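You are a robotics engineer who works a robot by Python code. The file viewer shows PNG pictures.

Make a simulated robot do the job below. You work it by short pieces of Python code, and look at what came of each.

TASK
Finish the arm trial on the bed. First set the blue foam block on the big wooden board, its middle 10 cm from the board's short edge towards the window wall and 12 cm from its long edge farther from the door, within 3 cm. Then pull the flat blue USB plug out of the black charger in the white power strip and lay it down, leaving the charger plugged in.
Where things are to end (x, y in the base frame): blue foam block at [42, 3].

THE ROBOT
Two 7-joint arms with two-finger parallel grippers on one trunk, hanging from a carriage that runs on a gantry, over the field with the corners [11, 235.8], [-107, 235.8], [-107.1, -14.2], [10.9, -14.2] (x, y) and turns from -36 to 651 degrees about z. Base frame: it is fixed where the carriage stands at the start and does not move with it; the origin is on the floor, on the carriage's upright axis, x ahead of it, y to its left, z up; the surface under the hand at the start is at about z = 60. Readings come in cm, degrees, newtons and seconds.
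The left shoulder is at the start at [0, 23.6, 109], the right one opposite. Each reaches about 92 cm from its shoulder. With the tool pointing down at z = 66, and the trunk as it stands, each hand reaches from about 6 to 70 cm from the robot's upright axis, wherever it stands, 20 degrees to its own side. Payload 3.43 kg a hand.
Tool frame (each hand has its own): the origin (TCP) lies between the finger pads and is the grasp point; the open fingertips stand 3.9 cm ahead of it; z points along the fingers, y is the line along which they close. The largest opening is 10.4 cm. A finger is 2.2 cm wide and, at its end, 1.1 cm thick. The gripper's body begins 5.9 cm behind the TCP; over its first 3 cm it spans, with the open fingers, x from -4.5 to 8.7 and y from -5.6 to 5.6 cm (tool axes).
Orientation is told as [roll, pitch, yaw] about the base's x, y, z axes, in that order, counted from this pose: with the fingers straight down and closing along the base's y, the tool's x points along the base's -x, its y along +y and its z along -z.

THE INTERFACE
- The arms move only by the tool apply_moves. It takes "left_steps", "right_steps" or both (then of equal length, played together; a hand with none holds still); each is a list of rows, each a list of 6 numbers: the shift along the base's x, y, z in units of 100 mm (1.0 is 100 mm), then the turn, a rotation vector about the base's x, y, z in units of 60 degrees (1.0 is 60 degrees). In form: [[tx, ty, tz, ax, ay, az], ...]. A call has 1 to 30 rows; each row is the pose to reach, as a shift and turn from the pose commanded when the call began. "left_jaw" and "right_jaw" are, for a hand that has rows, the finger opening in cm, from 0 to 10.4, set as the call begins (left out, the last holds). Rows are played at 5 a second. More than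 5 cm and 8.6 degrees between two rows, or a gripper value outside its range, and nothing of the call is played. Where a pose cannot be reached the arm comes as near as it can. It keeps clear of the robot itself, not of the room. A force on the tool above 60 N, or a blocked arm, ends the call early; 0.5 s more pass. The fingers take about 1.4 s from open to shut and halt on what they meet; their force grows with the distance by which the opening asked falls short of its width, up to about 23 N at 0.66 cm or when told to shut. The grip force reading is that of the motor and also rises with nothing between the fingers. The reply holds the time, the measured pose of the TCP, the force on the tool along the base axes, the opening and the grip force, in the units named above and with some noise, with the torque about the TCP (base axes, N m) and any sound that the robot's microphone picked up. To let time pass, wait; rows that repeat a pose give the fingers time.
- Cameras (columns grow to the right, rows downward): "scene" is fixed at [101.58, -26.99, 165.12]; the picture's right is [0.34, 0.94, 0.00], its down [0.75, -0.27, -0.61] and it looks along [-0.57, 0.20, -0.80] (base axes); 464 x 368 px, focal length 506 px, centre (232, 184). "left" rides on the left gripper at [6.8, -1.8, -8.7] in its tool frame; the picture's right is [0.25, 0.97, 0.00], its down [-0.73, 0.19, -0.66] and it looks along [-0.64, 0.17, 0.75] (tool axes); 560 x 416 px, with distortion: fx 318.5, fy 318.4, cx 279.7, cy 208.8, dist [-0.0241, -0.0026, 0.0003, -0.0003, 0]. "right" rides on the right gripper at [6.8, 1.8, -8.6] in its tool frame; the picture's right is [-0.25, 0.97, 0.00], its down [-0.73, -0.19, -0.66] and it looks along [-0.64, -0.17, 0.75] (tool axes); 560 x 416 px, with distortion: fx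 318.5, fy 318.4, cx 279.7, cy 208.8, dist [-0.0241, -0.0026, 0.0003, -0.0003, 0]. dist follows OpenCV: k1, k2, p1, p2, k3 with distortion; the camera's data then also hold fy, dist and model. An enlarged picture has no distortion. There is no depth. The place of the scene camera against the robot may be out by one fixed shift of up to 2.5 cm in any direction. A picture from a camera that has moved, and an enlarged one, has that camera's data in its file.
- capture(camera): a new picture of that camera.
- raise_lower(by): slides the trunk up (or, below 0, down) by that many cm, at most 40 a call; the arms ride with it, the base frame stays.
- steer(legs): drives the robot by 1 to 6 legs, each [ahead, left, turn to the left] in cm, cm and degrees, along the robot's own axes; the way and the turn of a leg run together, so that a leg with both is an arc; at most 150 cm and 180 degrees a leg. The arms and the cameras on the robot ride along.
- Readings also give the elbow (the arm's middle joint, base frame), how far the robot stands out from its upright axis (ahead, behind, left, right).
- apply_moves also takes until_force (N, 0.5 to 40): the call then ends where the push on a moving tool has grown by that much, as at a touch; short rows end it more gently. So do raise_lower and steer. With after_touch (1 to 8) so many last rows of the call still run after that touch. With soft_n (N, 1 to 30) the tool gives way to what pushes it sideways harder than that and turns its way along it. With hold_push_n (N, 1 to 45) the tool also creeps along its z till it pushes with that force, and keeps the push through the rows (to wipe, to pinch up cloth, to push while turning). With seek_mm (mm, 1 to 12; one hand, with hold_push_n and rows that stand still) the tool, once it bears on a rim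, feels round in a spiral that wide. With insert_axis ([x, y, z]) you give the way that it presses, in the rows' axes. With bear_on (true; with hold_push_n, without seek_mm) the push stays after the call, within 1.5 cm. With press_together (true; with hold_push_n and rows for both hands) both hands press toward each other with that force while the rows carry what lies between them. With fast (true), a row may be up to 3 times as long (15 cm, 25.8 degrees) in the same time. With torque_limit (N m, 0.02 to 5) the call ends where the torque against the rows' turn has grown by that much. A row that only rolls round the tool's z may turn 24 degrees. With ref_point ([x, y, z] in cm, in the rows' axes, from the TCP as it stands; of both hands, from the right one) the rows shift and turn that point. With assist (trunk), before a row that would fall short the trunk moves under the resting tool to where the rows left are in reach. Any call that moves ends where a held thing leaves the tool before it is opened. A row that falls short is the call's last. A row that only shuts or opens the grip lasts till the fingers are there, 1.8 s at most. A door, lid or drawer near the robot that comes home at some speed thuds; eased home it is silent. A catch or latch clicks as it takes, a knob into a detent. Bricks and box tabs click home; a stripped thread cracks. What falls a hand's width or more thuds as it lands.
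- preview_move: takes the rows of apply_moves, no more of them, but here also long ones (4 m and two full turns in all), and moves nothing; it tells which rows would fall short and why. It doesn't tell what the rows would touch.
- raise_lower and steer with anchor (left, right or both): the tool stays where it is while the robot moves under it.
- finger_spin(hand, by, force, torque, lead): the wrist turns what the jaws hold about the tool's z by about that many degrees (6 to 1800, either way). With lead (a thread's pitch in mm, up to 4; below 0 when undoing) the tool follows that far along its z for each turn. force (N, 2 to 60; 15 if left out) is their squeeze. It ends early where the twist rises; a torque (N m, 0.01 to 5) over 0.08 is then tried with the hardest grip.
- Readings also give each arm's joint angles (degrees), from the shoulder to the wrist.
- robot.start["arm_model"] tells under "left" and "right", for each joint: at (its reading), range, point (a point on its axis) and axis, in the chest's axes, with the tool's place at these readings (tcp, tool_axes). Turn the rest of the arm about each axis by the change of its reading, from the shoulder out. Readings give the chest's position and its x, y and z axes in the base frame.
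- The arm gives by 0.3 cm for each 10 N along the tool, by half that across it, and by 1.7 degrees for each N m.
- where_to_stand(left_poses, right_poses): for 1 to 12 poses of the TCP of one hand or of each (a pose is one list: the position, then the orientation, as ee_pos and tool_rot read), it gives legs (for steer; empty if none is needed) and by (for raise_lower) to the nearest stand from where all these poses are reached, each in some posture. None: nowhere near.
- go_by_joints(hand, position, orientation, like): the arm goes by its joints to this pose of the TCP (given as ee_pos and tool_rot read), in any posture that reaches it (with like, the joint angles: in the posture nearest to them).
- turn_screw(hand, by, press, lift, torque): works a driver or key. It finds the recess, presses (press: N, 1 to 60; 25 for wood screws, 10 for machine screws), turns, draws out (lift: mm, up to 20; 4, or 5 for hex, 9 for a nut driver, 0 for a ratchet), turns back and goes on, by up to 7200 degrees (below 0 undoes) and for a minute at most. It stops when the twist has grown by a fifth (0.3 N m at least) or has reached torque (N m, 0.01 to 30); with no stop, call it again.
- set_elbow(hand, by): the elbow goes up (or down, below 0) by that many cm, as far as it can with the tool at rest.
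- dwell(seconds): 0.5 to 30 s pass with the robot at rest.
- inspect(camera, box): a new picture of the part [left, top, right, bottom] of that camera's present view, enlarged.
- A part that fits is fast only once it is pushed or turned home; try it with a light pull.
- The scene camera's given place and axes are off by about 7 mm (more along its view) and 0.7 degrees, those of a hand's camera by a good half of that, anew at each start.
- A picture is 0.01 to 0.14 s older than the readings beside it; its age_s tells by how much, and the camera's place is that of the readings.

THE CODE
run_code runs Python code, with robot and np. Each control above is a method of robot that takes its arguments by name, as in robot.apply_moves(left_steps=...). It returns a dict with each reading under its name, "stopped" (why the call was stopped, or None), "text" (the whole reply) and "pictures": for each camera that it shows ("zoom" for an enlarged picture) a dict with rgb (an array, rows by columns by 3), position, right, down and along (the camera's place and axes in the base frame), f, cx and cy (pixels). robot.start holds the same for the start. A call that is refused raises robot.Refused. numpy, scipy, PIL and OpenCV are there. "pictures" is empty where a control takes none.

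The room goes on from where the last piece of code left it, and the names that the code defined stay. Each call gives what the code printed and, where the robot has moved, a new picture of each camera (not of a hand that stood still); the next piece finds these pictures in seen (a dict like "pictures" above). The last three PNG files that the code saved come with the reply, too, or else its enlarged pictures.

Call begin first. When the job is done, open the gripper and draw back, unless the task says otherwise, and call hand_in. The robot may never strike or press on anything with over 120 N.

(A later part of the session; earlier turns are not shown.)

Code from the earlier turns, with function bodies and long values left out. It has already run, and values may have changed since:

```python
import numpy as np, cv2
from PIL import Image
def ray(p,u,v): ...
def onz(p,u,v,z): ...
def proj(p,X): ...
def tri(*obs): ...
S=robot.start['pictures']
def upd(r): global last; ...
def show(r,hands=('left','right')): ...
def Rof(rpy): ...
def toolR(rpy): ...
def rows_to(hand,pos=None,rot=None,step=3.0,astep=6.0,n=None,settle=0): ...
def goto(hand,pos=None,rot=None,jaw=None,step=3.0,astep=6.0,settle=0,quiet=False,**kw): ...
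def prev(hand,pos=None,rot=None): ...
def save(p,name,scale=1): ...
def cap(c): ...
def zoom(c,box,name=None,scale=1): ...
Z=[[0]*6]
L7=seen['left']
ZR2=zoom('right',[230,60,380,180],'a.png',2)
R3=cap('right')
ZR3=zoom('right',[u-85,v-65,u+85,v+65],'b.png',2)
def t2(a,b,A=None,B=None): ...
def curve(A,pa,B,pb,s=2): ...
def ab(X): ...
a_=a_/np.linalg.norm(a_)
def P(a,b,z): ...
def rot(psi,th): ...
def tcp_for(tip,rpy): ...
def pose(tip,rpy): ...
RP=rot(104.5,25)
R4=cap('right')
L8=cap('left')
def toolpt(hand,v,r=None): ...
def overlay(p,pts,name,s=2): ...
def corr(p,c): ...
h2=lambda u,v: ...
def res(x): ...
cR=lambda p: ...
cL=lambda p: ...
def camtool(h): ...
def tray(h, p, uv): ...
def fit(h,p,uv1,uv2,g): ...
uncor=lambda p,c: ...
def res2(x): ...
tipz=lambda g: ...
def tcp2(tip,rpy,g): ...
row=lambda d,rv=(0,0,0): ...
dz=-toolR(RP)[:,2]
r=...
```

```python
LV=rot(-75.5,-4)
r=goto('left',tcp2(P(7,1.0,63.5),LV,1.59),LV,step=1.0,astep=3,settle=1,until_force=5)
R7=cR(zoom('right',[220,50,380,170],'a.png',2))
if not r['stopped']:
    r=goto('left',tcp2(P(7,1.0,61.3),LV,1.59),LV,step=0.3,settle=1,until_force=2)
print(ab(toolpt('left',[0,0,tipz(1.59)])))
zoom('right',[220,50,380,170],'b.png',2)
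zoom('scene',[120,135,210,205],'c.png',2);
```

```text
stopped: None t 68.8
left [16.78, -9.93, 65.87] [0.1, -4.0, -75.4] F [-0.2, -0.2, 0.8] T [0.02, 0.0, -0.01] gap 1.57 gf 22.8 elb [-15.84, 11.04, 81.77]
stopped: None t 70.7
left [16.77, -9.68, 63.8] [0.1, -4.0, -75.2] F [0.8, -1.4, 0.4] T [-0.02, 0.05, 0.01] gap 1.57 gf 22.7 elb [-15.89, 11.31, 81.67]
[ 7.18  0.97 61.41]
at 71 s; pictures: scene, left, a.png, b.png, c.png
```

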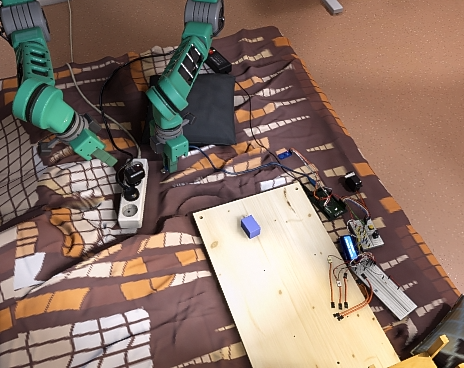

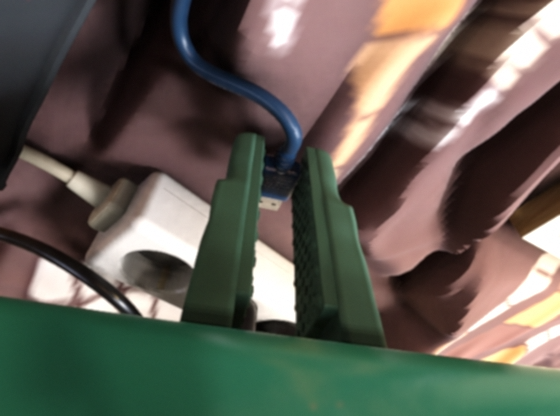

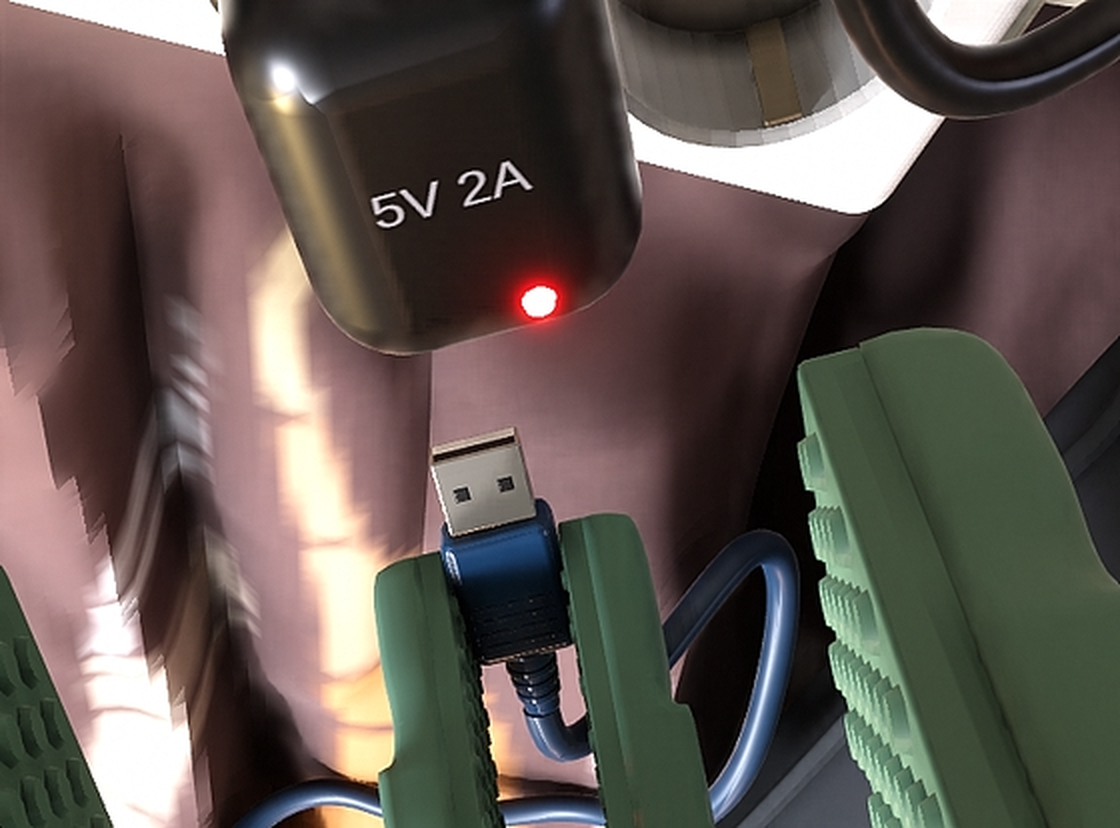

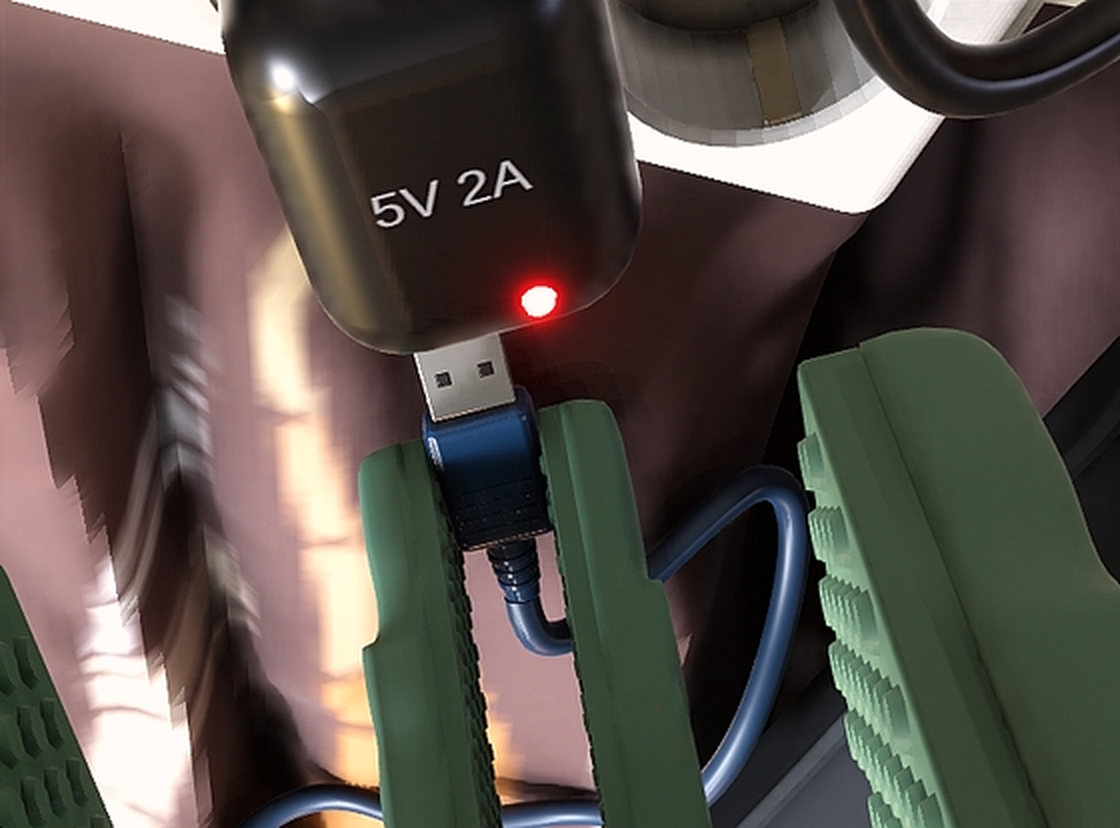

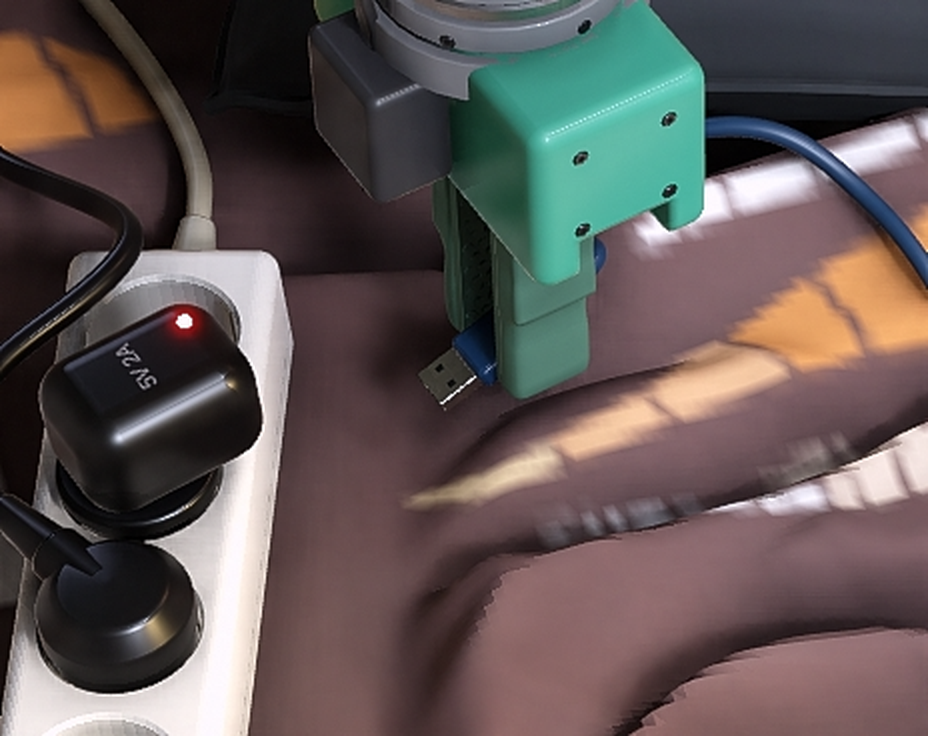

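```python
r=goto('left',tcp2(P(7,0.2,61.0),LV,1.59),LV,step=0.4,until_force=3)
r=goto('left',tcp2(P(7,0.2,58.0),LV,1.59),LV,step=0.15,until_force=2.2)
print(ab(toolpt('left',[0,0,tipz(1.59)])))
zoom('scene',[120,135,210,205],'c.png',2);
```

```text
stopped: None t 71.7
left [16.14, -10.08, 63.35] [0.1, -4.0, -75.9] F [0.7, -0.4, 1.8] T [0.01, 0.02, 0.03] gap 1.57 gf 22.9 elb [-16.36, 11.41, 81.39]
stopped: stopped in row 4 (left hand): the force on the tool changed by as much as was asked; the commanded pose now lies on the row's line, as far along as the tool got t 73.0
left [16.19, -10.0, 63.1] [0.1, -4.0, -75.9] F [-0.3, -0.2, 0.0] T [0.0, 0.02, 0.0] gap 1.57 gf 22.3 elb [-16.24, 11.53, 81.45]
  > stopped in row 4 (left hand): the force on the tool changed by as much as was asked; the commanded pose now lies on the row's line, as far along as the tool got
[ 7.01  0.33 60.71]
at 73 s; pictures: scene, left, c.png
```

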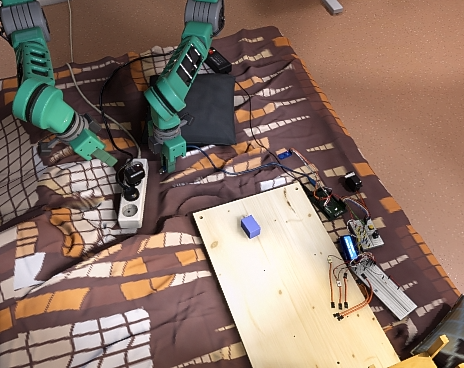

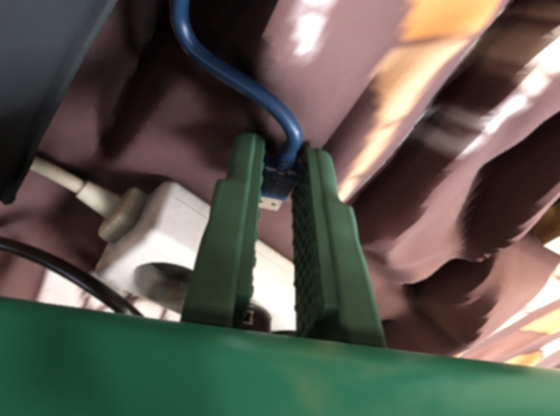

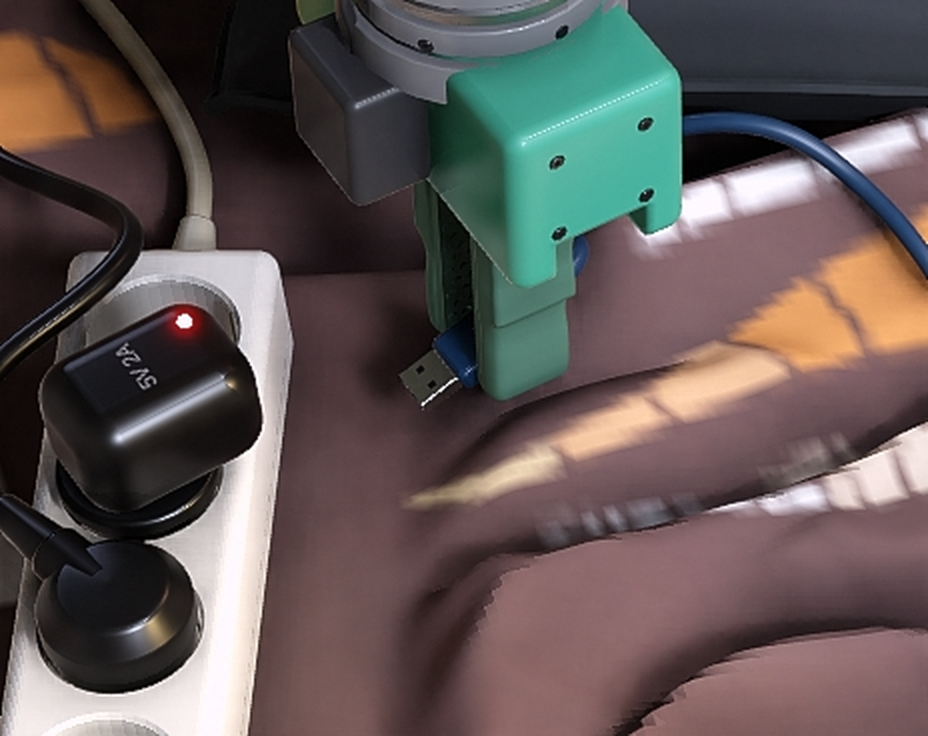

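```python
r=goto('left',tcp2(P(7,0.2,58.0),LV,1.59),LV,step=0.15,until_force=3.5)
print(ab(toolpt('left',[0,0,tipz(1.59)])))
r=upd(robot.dwell(seconds=0.8));show(r,('left',))
zoom('scene',[120,135,210,205],'c.png',2);
```

```text
stopped: stopped in row 3 (left hand): the force on the tool changed by as much as was asked; the commanded pose now lies on the row's line, as far along as the tool got t 74.2
left [16.08, -10.02, 63.16] [0.1, -4.0, -75.9] F [-0.4, -1.1, 1.5] T [-0.02, 0.01, 0.03] gap 1.57 gf 22.2 elb [-16.08, 11.51, 81.36]
  > stopped in row 3 (left hand): the force on the tool changed by as much as was asked; the commanded pose now lies on the row's line, as far along as the tool got
[ 7.02  0.22 60.77]
stopped: None t 75.0
left [16.07, -9.99, 63.18] [0.1, -4.0, -75.9] F [0.8, 0.7, 0.5] T [0.02, 0.01, 0.01] gap 1.57 gf 22.6 elb [-16.21, 11.51, 81.49]
at 75 s; pictures: scene, c.png
```

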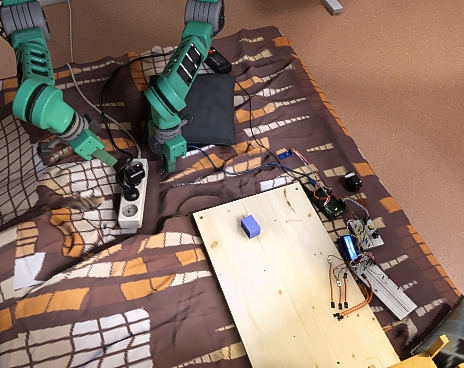

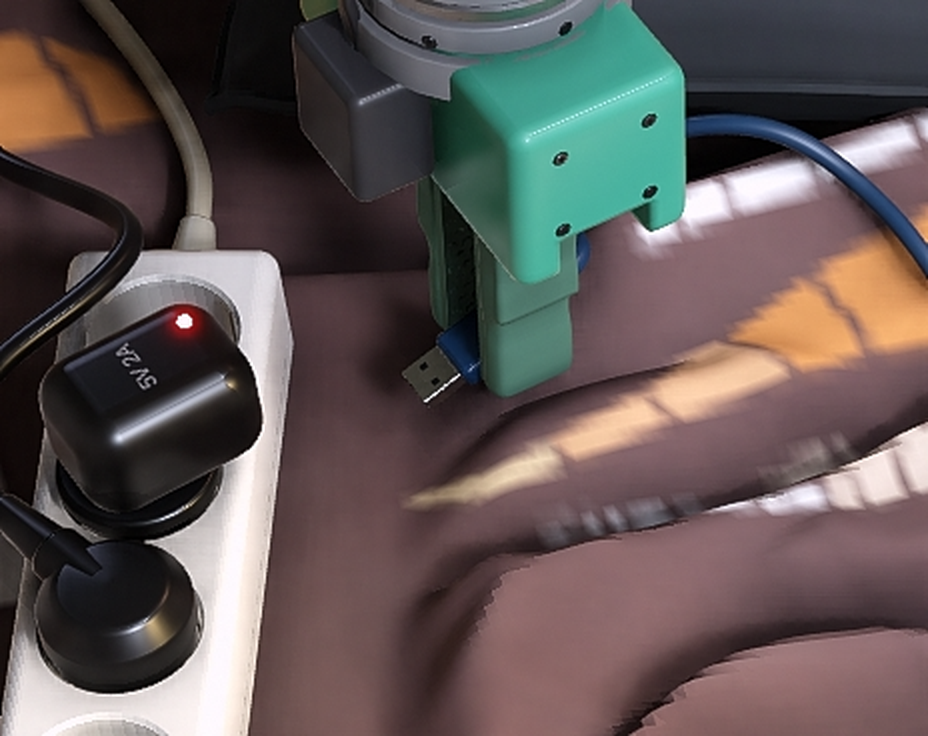

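```python
r=goto('left',tcp2(P(6.0,-1.0,61.2),LV,1.59),LV,step=0.4,until_force=4)
r=goto('left',tcp2(P(6.0,-1.0,58.0),LV,1.59),LV,step=0.15,until_force=3)
print(ab(toolpt('left',[0,0,tipz(1.59)])))
zoom('scene',[120,135,210,205],'c.png',2);
```

```text
stopped: None t 76.5
left [15.21, -11.3, 63.5] [-0.3, -3.6, -75.2] F [-0.7, 0.0, 0.0] T [-0.04, 0.0, 0.03] gap 1.57 gf 22.1 elb [-15.99, 11.22, 81.4]
stopped: stopped in row 8 (left hand): the force on the tool changed by as much as was asked; the commanded pose now lies on the row's line, as far along as the tool got t 78.6
left [15.24, -11.21, 62.69] [0.2, -4.0, -75.4] F [-0.9, -0.7, 0.5] T [-0.02, 0.0, -0.01] gap 1.57 gf 22.2 elb [-16.27, 11.64, 81.33]
  > stopped in row 8 (left hand): the force on the tool changed by as much as was asked; the commanded pose now lies on the row's line, as far along as the tool got
[ 6.08 -0.89 60.3 ]
at 79 s; pictures: scene, left, c.png
```

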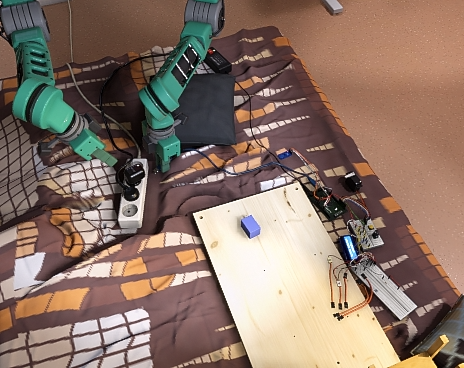

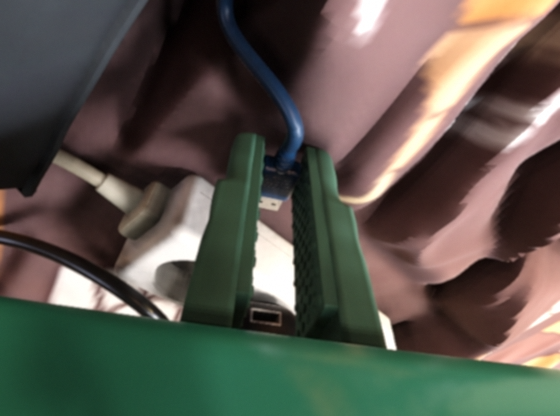

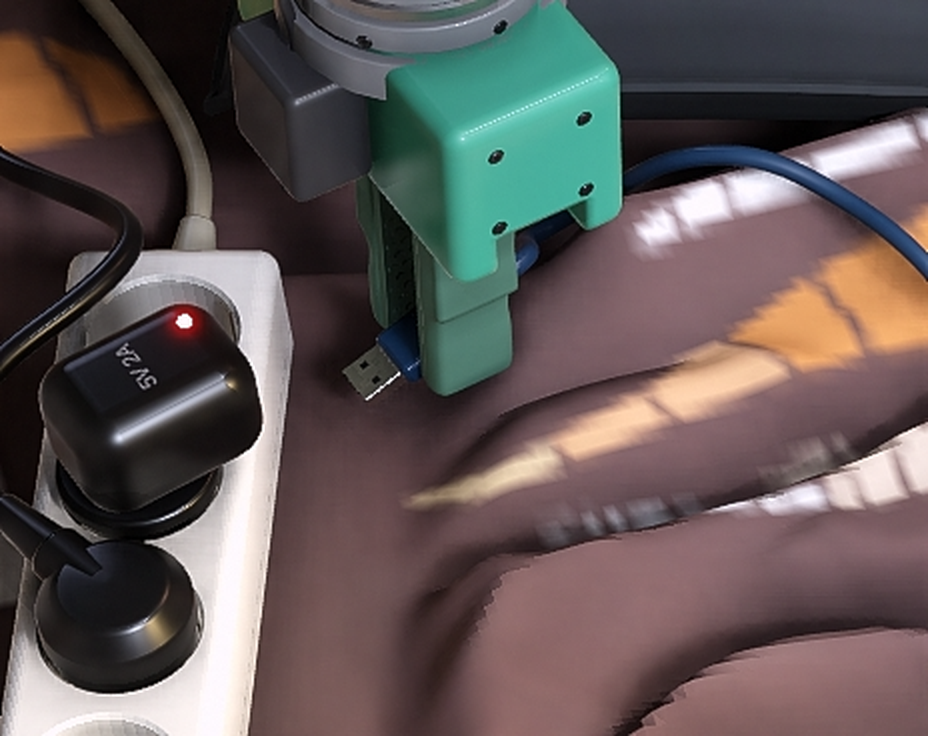

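```python
r=goto('left',tcp2(P(6.0,-0.9,62),LV,1.59),LV,step=0.6)
r=goto('left',tcp2(P(8.8,-0.3,62),LV,1.59),LV,step=0.5,until_force=4)
r=goto('left',tcp2(P(8.8,-0.3,59.0),LV,1.59),LV,step=0.15,until_force=3)
print(ab(toolpt('left',[0,0,tipz(1.59)])))
zoom('scene',[120,135,210,205],'c.png',2);zoom('right',[220,50,380,170],'b.png',2);
```

```text
stopped: None t 79.6
left [15.14, -11.42, 64.37] [0.2, -4.0, -75.4] F [0.1, -0.2, 0.0] T [0.0, 0.02, 0.02] gap 1.57 gf 22.8 elb [-15.9, 11.58, 81.5]
stopped: None t 81.2
left [15.13, -8.41, 64.59] [-0.2, -3.8, -75.3] F [0.1, 0.0, -0.8] T [0.02, -0.06, 0.02] gap 1.57 gf 22.9 elb [-17.39, 12.18, 81.68]
stopped: stopped in row 8 (left hand): the force on the tool changed by as much as was asked; the commanded pose now lies on the row's line, as far along as the tool got t 83.3
left [15.24, -8.46, 63.64] [-0.6, -4.2, -75.9] F [-0.9, -0.4, 0.1] T [0.02, 0.02, 0.02] gap 1.57 gf 22.2 elb [-17.22, 12.07, 81.29]
  > stopped in row 8 (left hand): the force on the tool changed by as much as was asked; the commanded pose now lies on the row's line, as far along as the tool got
[ 8.73 -0.23 61.25]
at 83 s; pictures: scene, left, c.png, b.png
```

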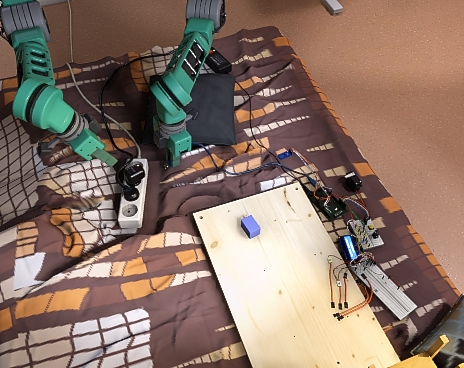

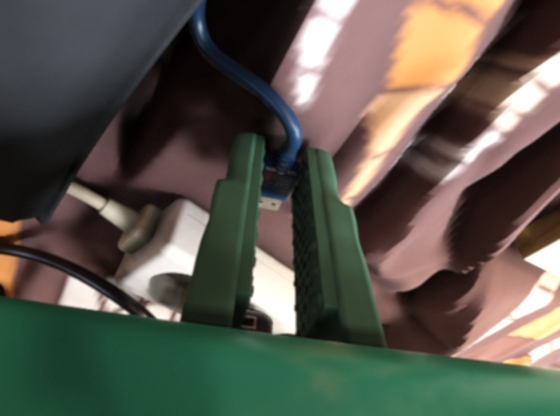

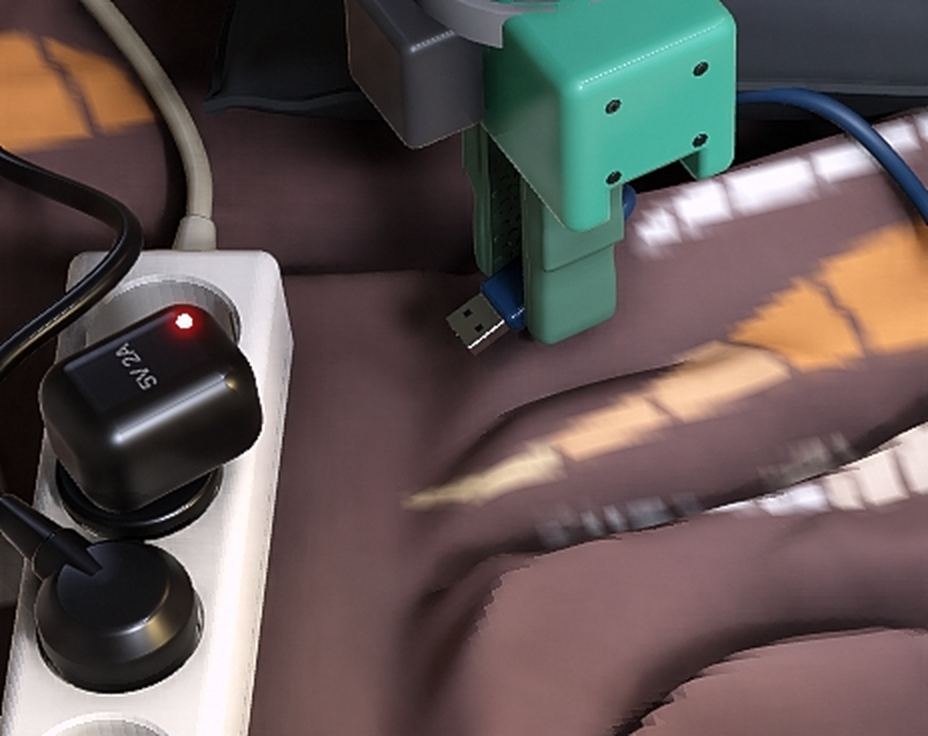

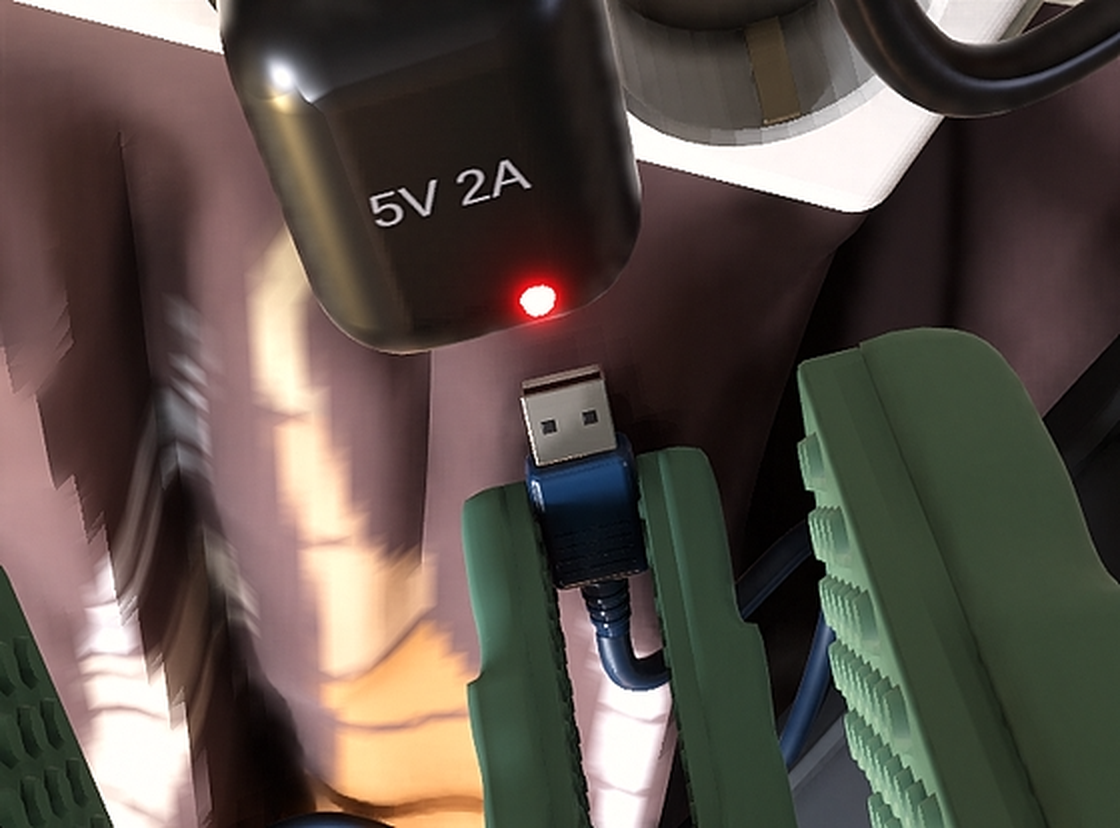

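```python
r=upd(robot.apply_moves(left_steps=[row([0,0,0.05]),row([0,0,0.15])]+[row([0,0,0.2])]*4,left_jaw=2.8));show(r,('left',))
zoom('scene',[120,135,210,205],'a.png',2)
r=upd(robot.apply_moves(left_steps=[row([0,0,0.6*(i+1)]) for i in range(8)]));show(r,('left',))
zoom('scene',[120,135,210,205],'b.png',2);
```

```text
stopped: None t 85.3
left [15.33, -8.43, 64.02] [-0.6, -4.2, -75.9] F [0.4, 0.0, -0.3] T [0.03, 0.03, 0.0] gap 2.74 gf 0.0 elb [-17.22, 12.07, 81.29]
stopped: None t 87.3
left [15.28, -8.44, 68.69] [-0.6, -4.2, -75.9] F [0.5, 0.3, -0.3] T [-0.03, 0.05, 0.0] gap 2.74 gf 0.0 elb [-17.01, 11.72, 81.92]
at 87 s; pictures: scene, left, a.png, b.png
```

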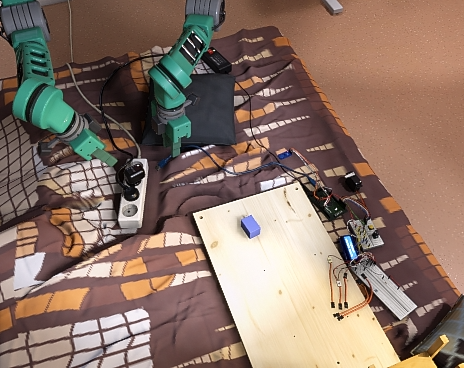

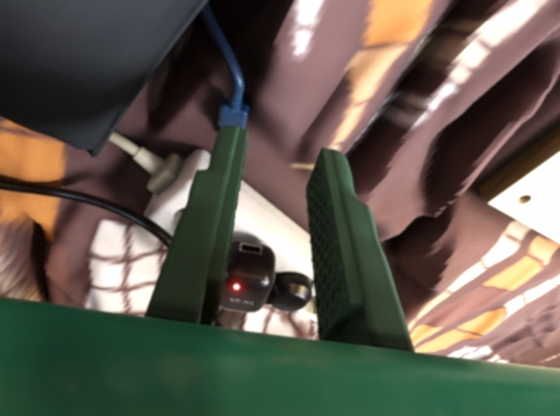

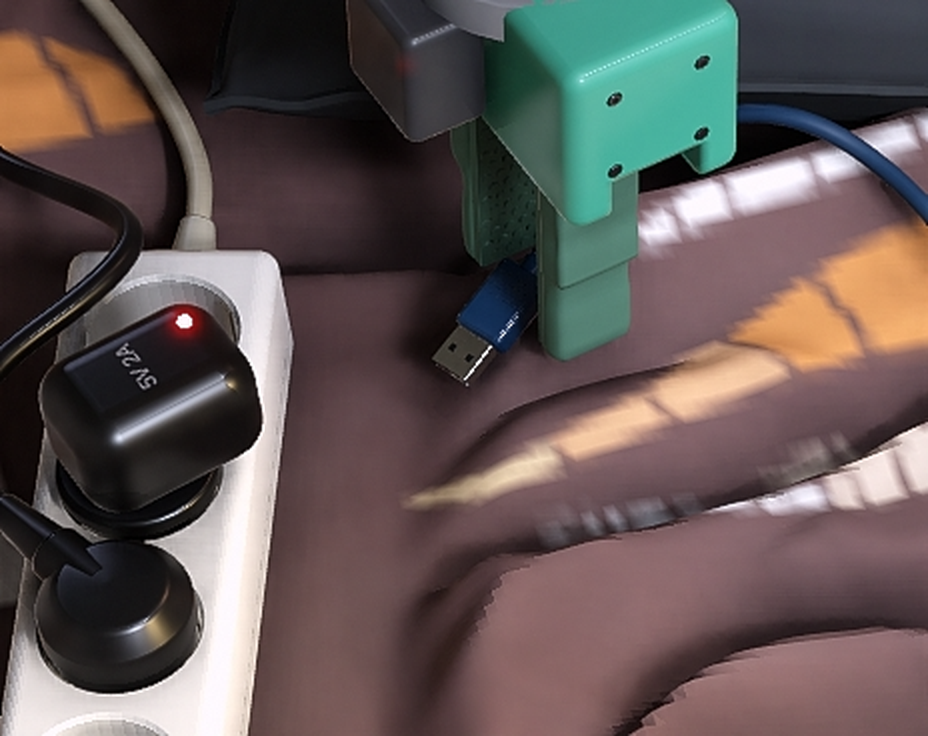

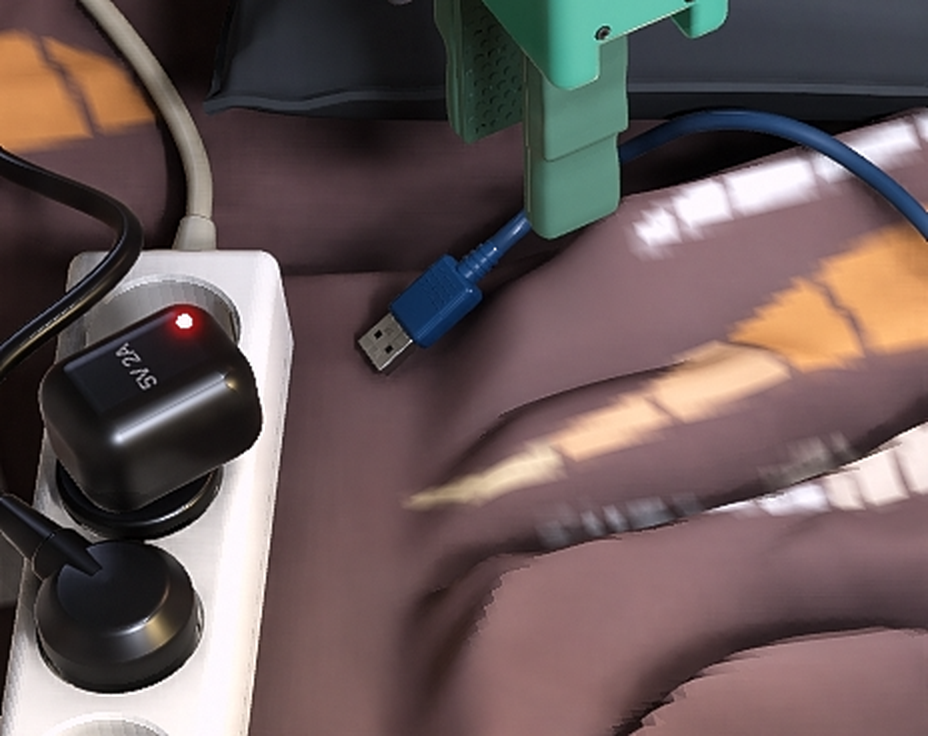

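```python
r=goto('left',[14,-2,81],[0,0,-60],step=2,jaw=10.4)
r=goto('right',[18,-32,83],rot(90,10),step=2,jaw=10.4)
zA=zoom('scene',[110,135,210,240])
r=upd(robot.dwell(seconds=4));show(r)
zB=zoom('scene',[110,135,210,240],'a.png',2)
print('change while waiting',np.abs(cv2.GaussianBlur(zA['rgb'],(7,7),0).astype(int)-cv2.GaussianBlur(zB['rgb'],(7,7),0)).max())
zoom('scene',[180,130,420,330],'b.png',2)
Sn=cap('scene')
Image.fromarray(np.hstack([S['scene']['rgb'],Sn['rgb']])).resize((1392,552)).save('c.png')
```

```text
stopped: None t 89.1
left [14.06, -1.99, 81.03] [0.0, -0.3, -59.7] F [-0.6, 0.2, 0.0] T [0.01, -0.02, 0.01] gap 10.37 gf 0.1 elb [-18.45, 12.14, 87.97]
stopped: None t 90.6
right [18.06, -32.0, 83.24] [2.6, -9.7, 89.8] F [-0.5, -0.1, 0.3] T [-0.03, 0.03, 0.03] gap 10.36 gf 0.1 elb [-17.33, -34.93, 93.1]
stopped: None t 94.6
left [14.09, -1.98, 81.05] [0.3, 0.2, -59.9] F [0.0, 0.6, -0.9] T [0.02, -0.01, -0.02] gap 10.37 gf 0.1 elb [-18.0, 12.31, 88.02]
right [18.07, -31.98, 83.2] [2.6, -9.6, 89.8] F [0.2, -0.5, -0.3] T [0.0, 0.01, 0.01] gap 10.36 gf 0.1 elb [-17.16, -34.94, 93.2]
change while waiting 2
at 95 s; pictures: scene, right, left, a.png, b.png, c.png
```

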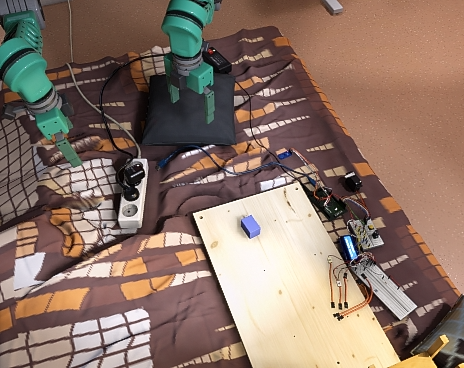

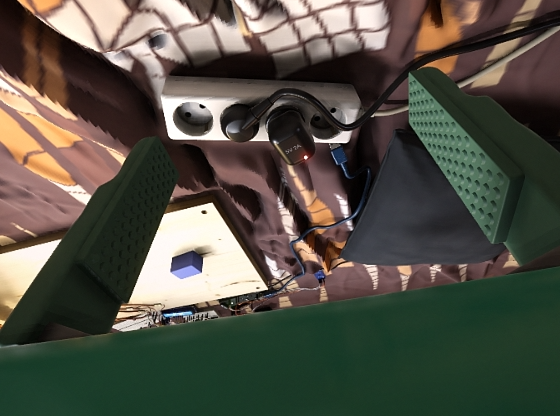

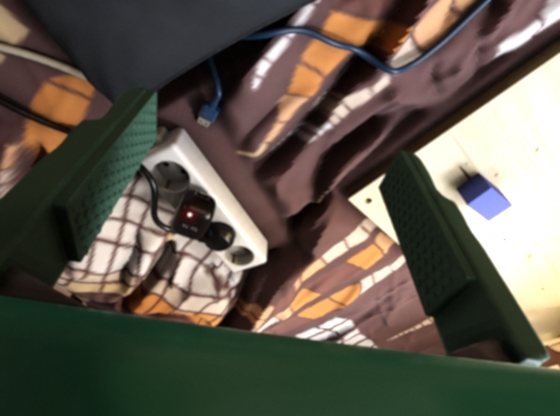

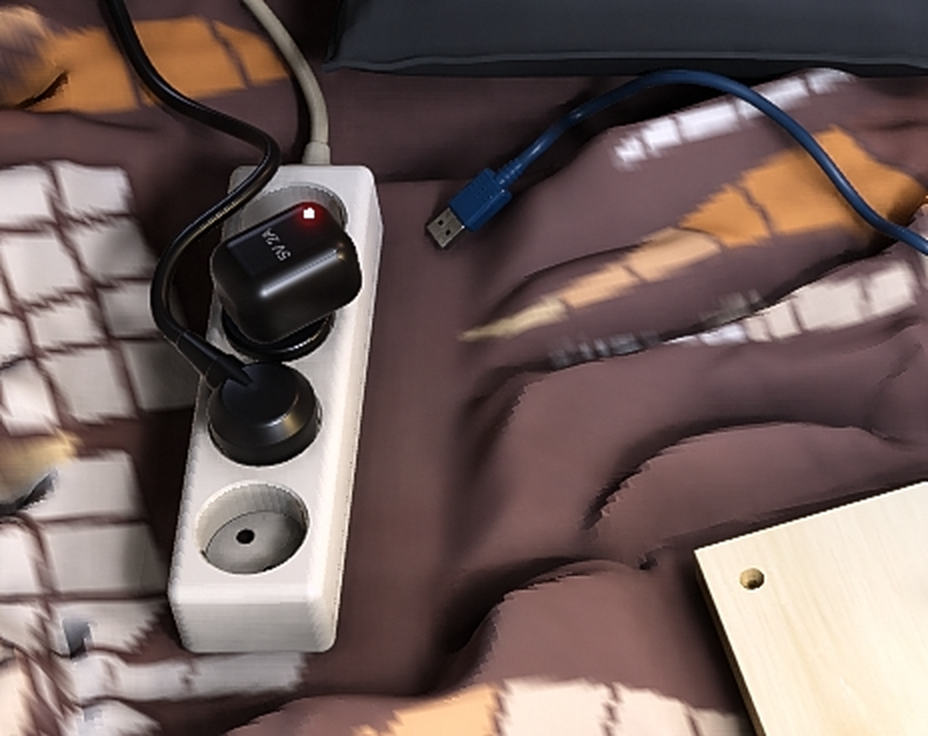

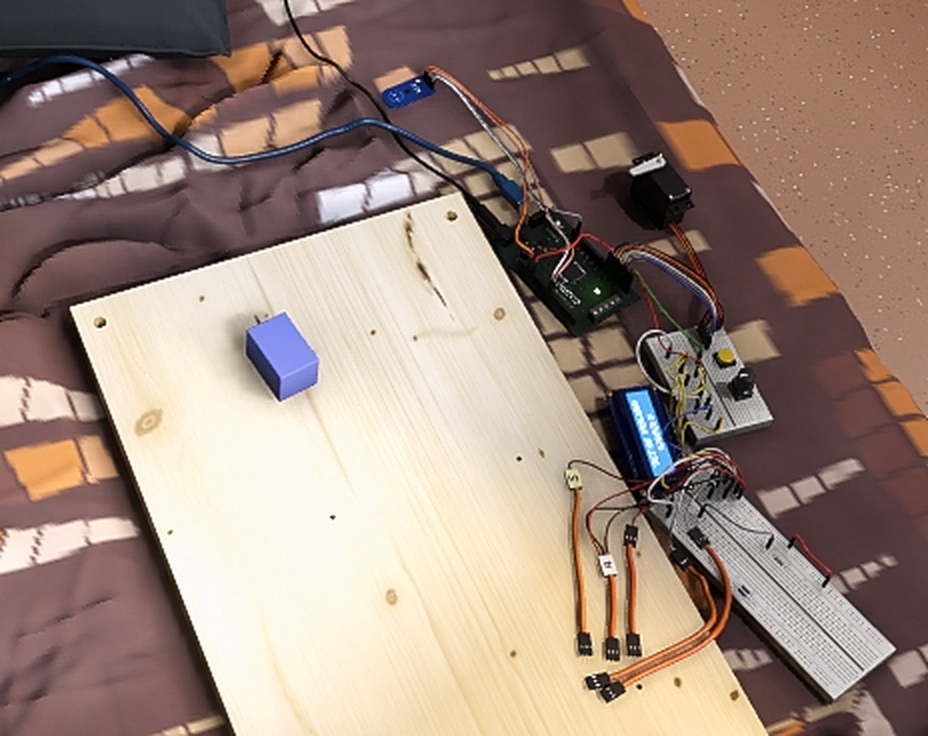

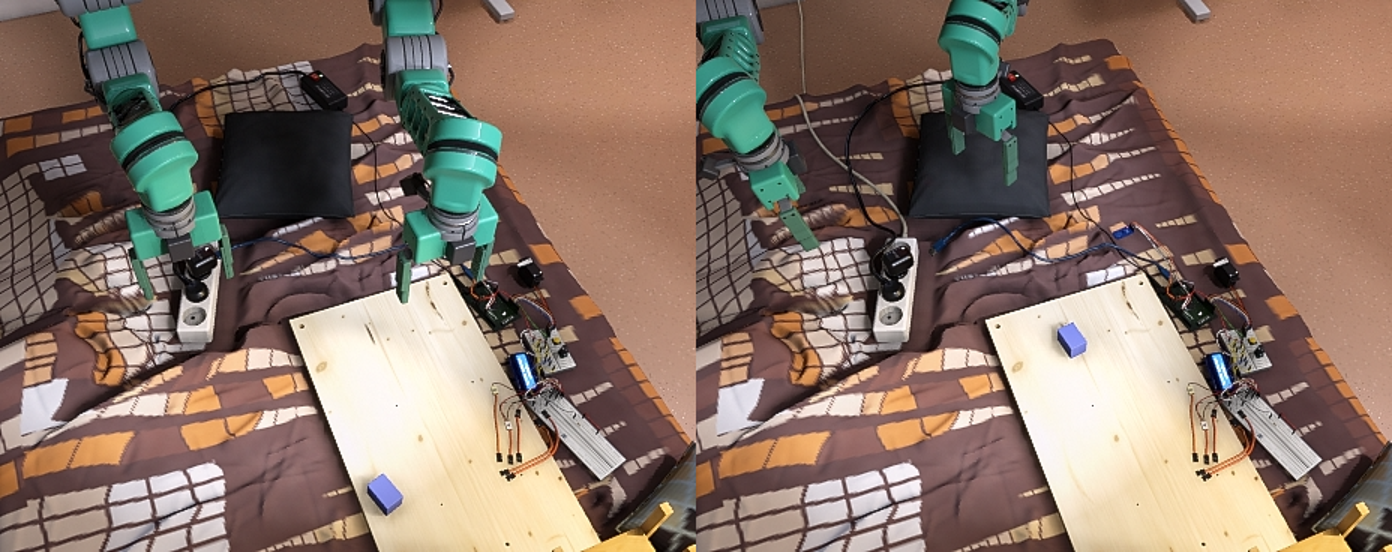

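Request:
hand_in()

```text
Handed in.
```

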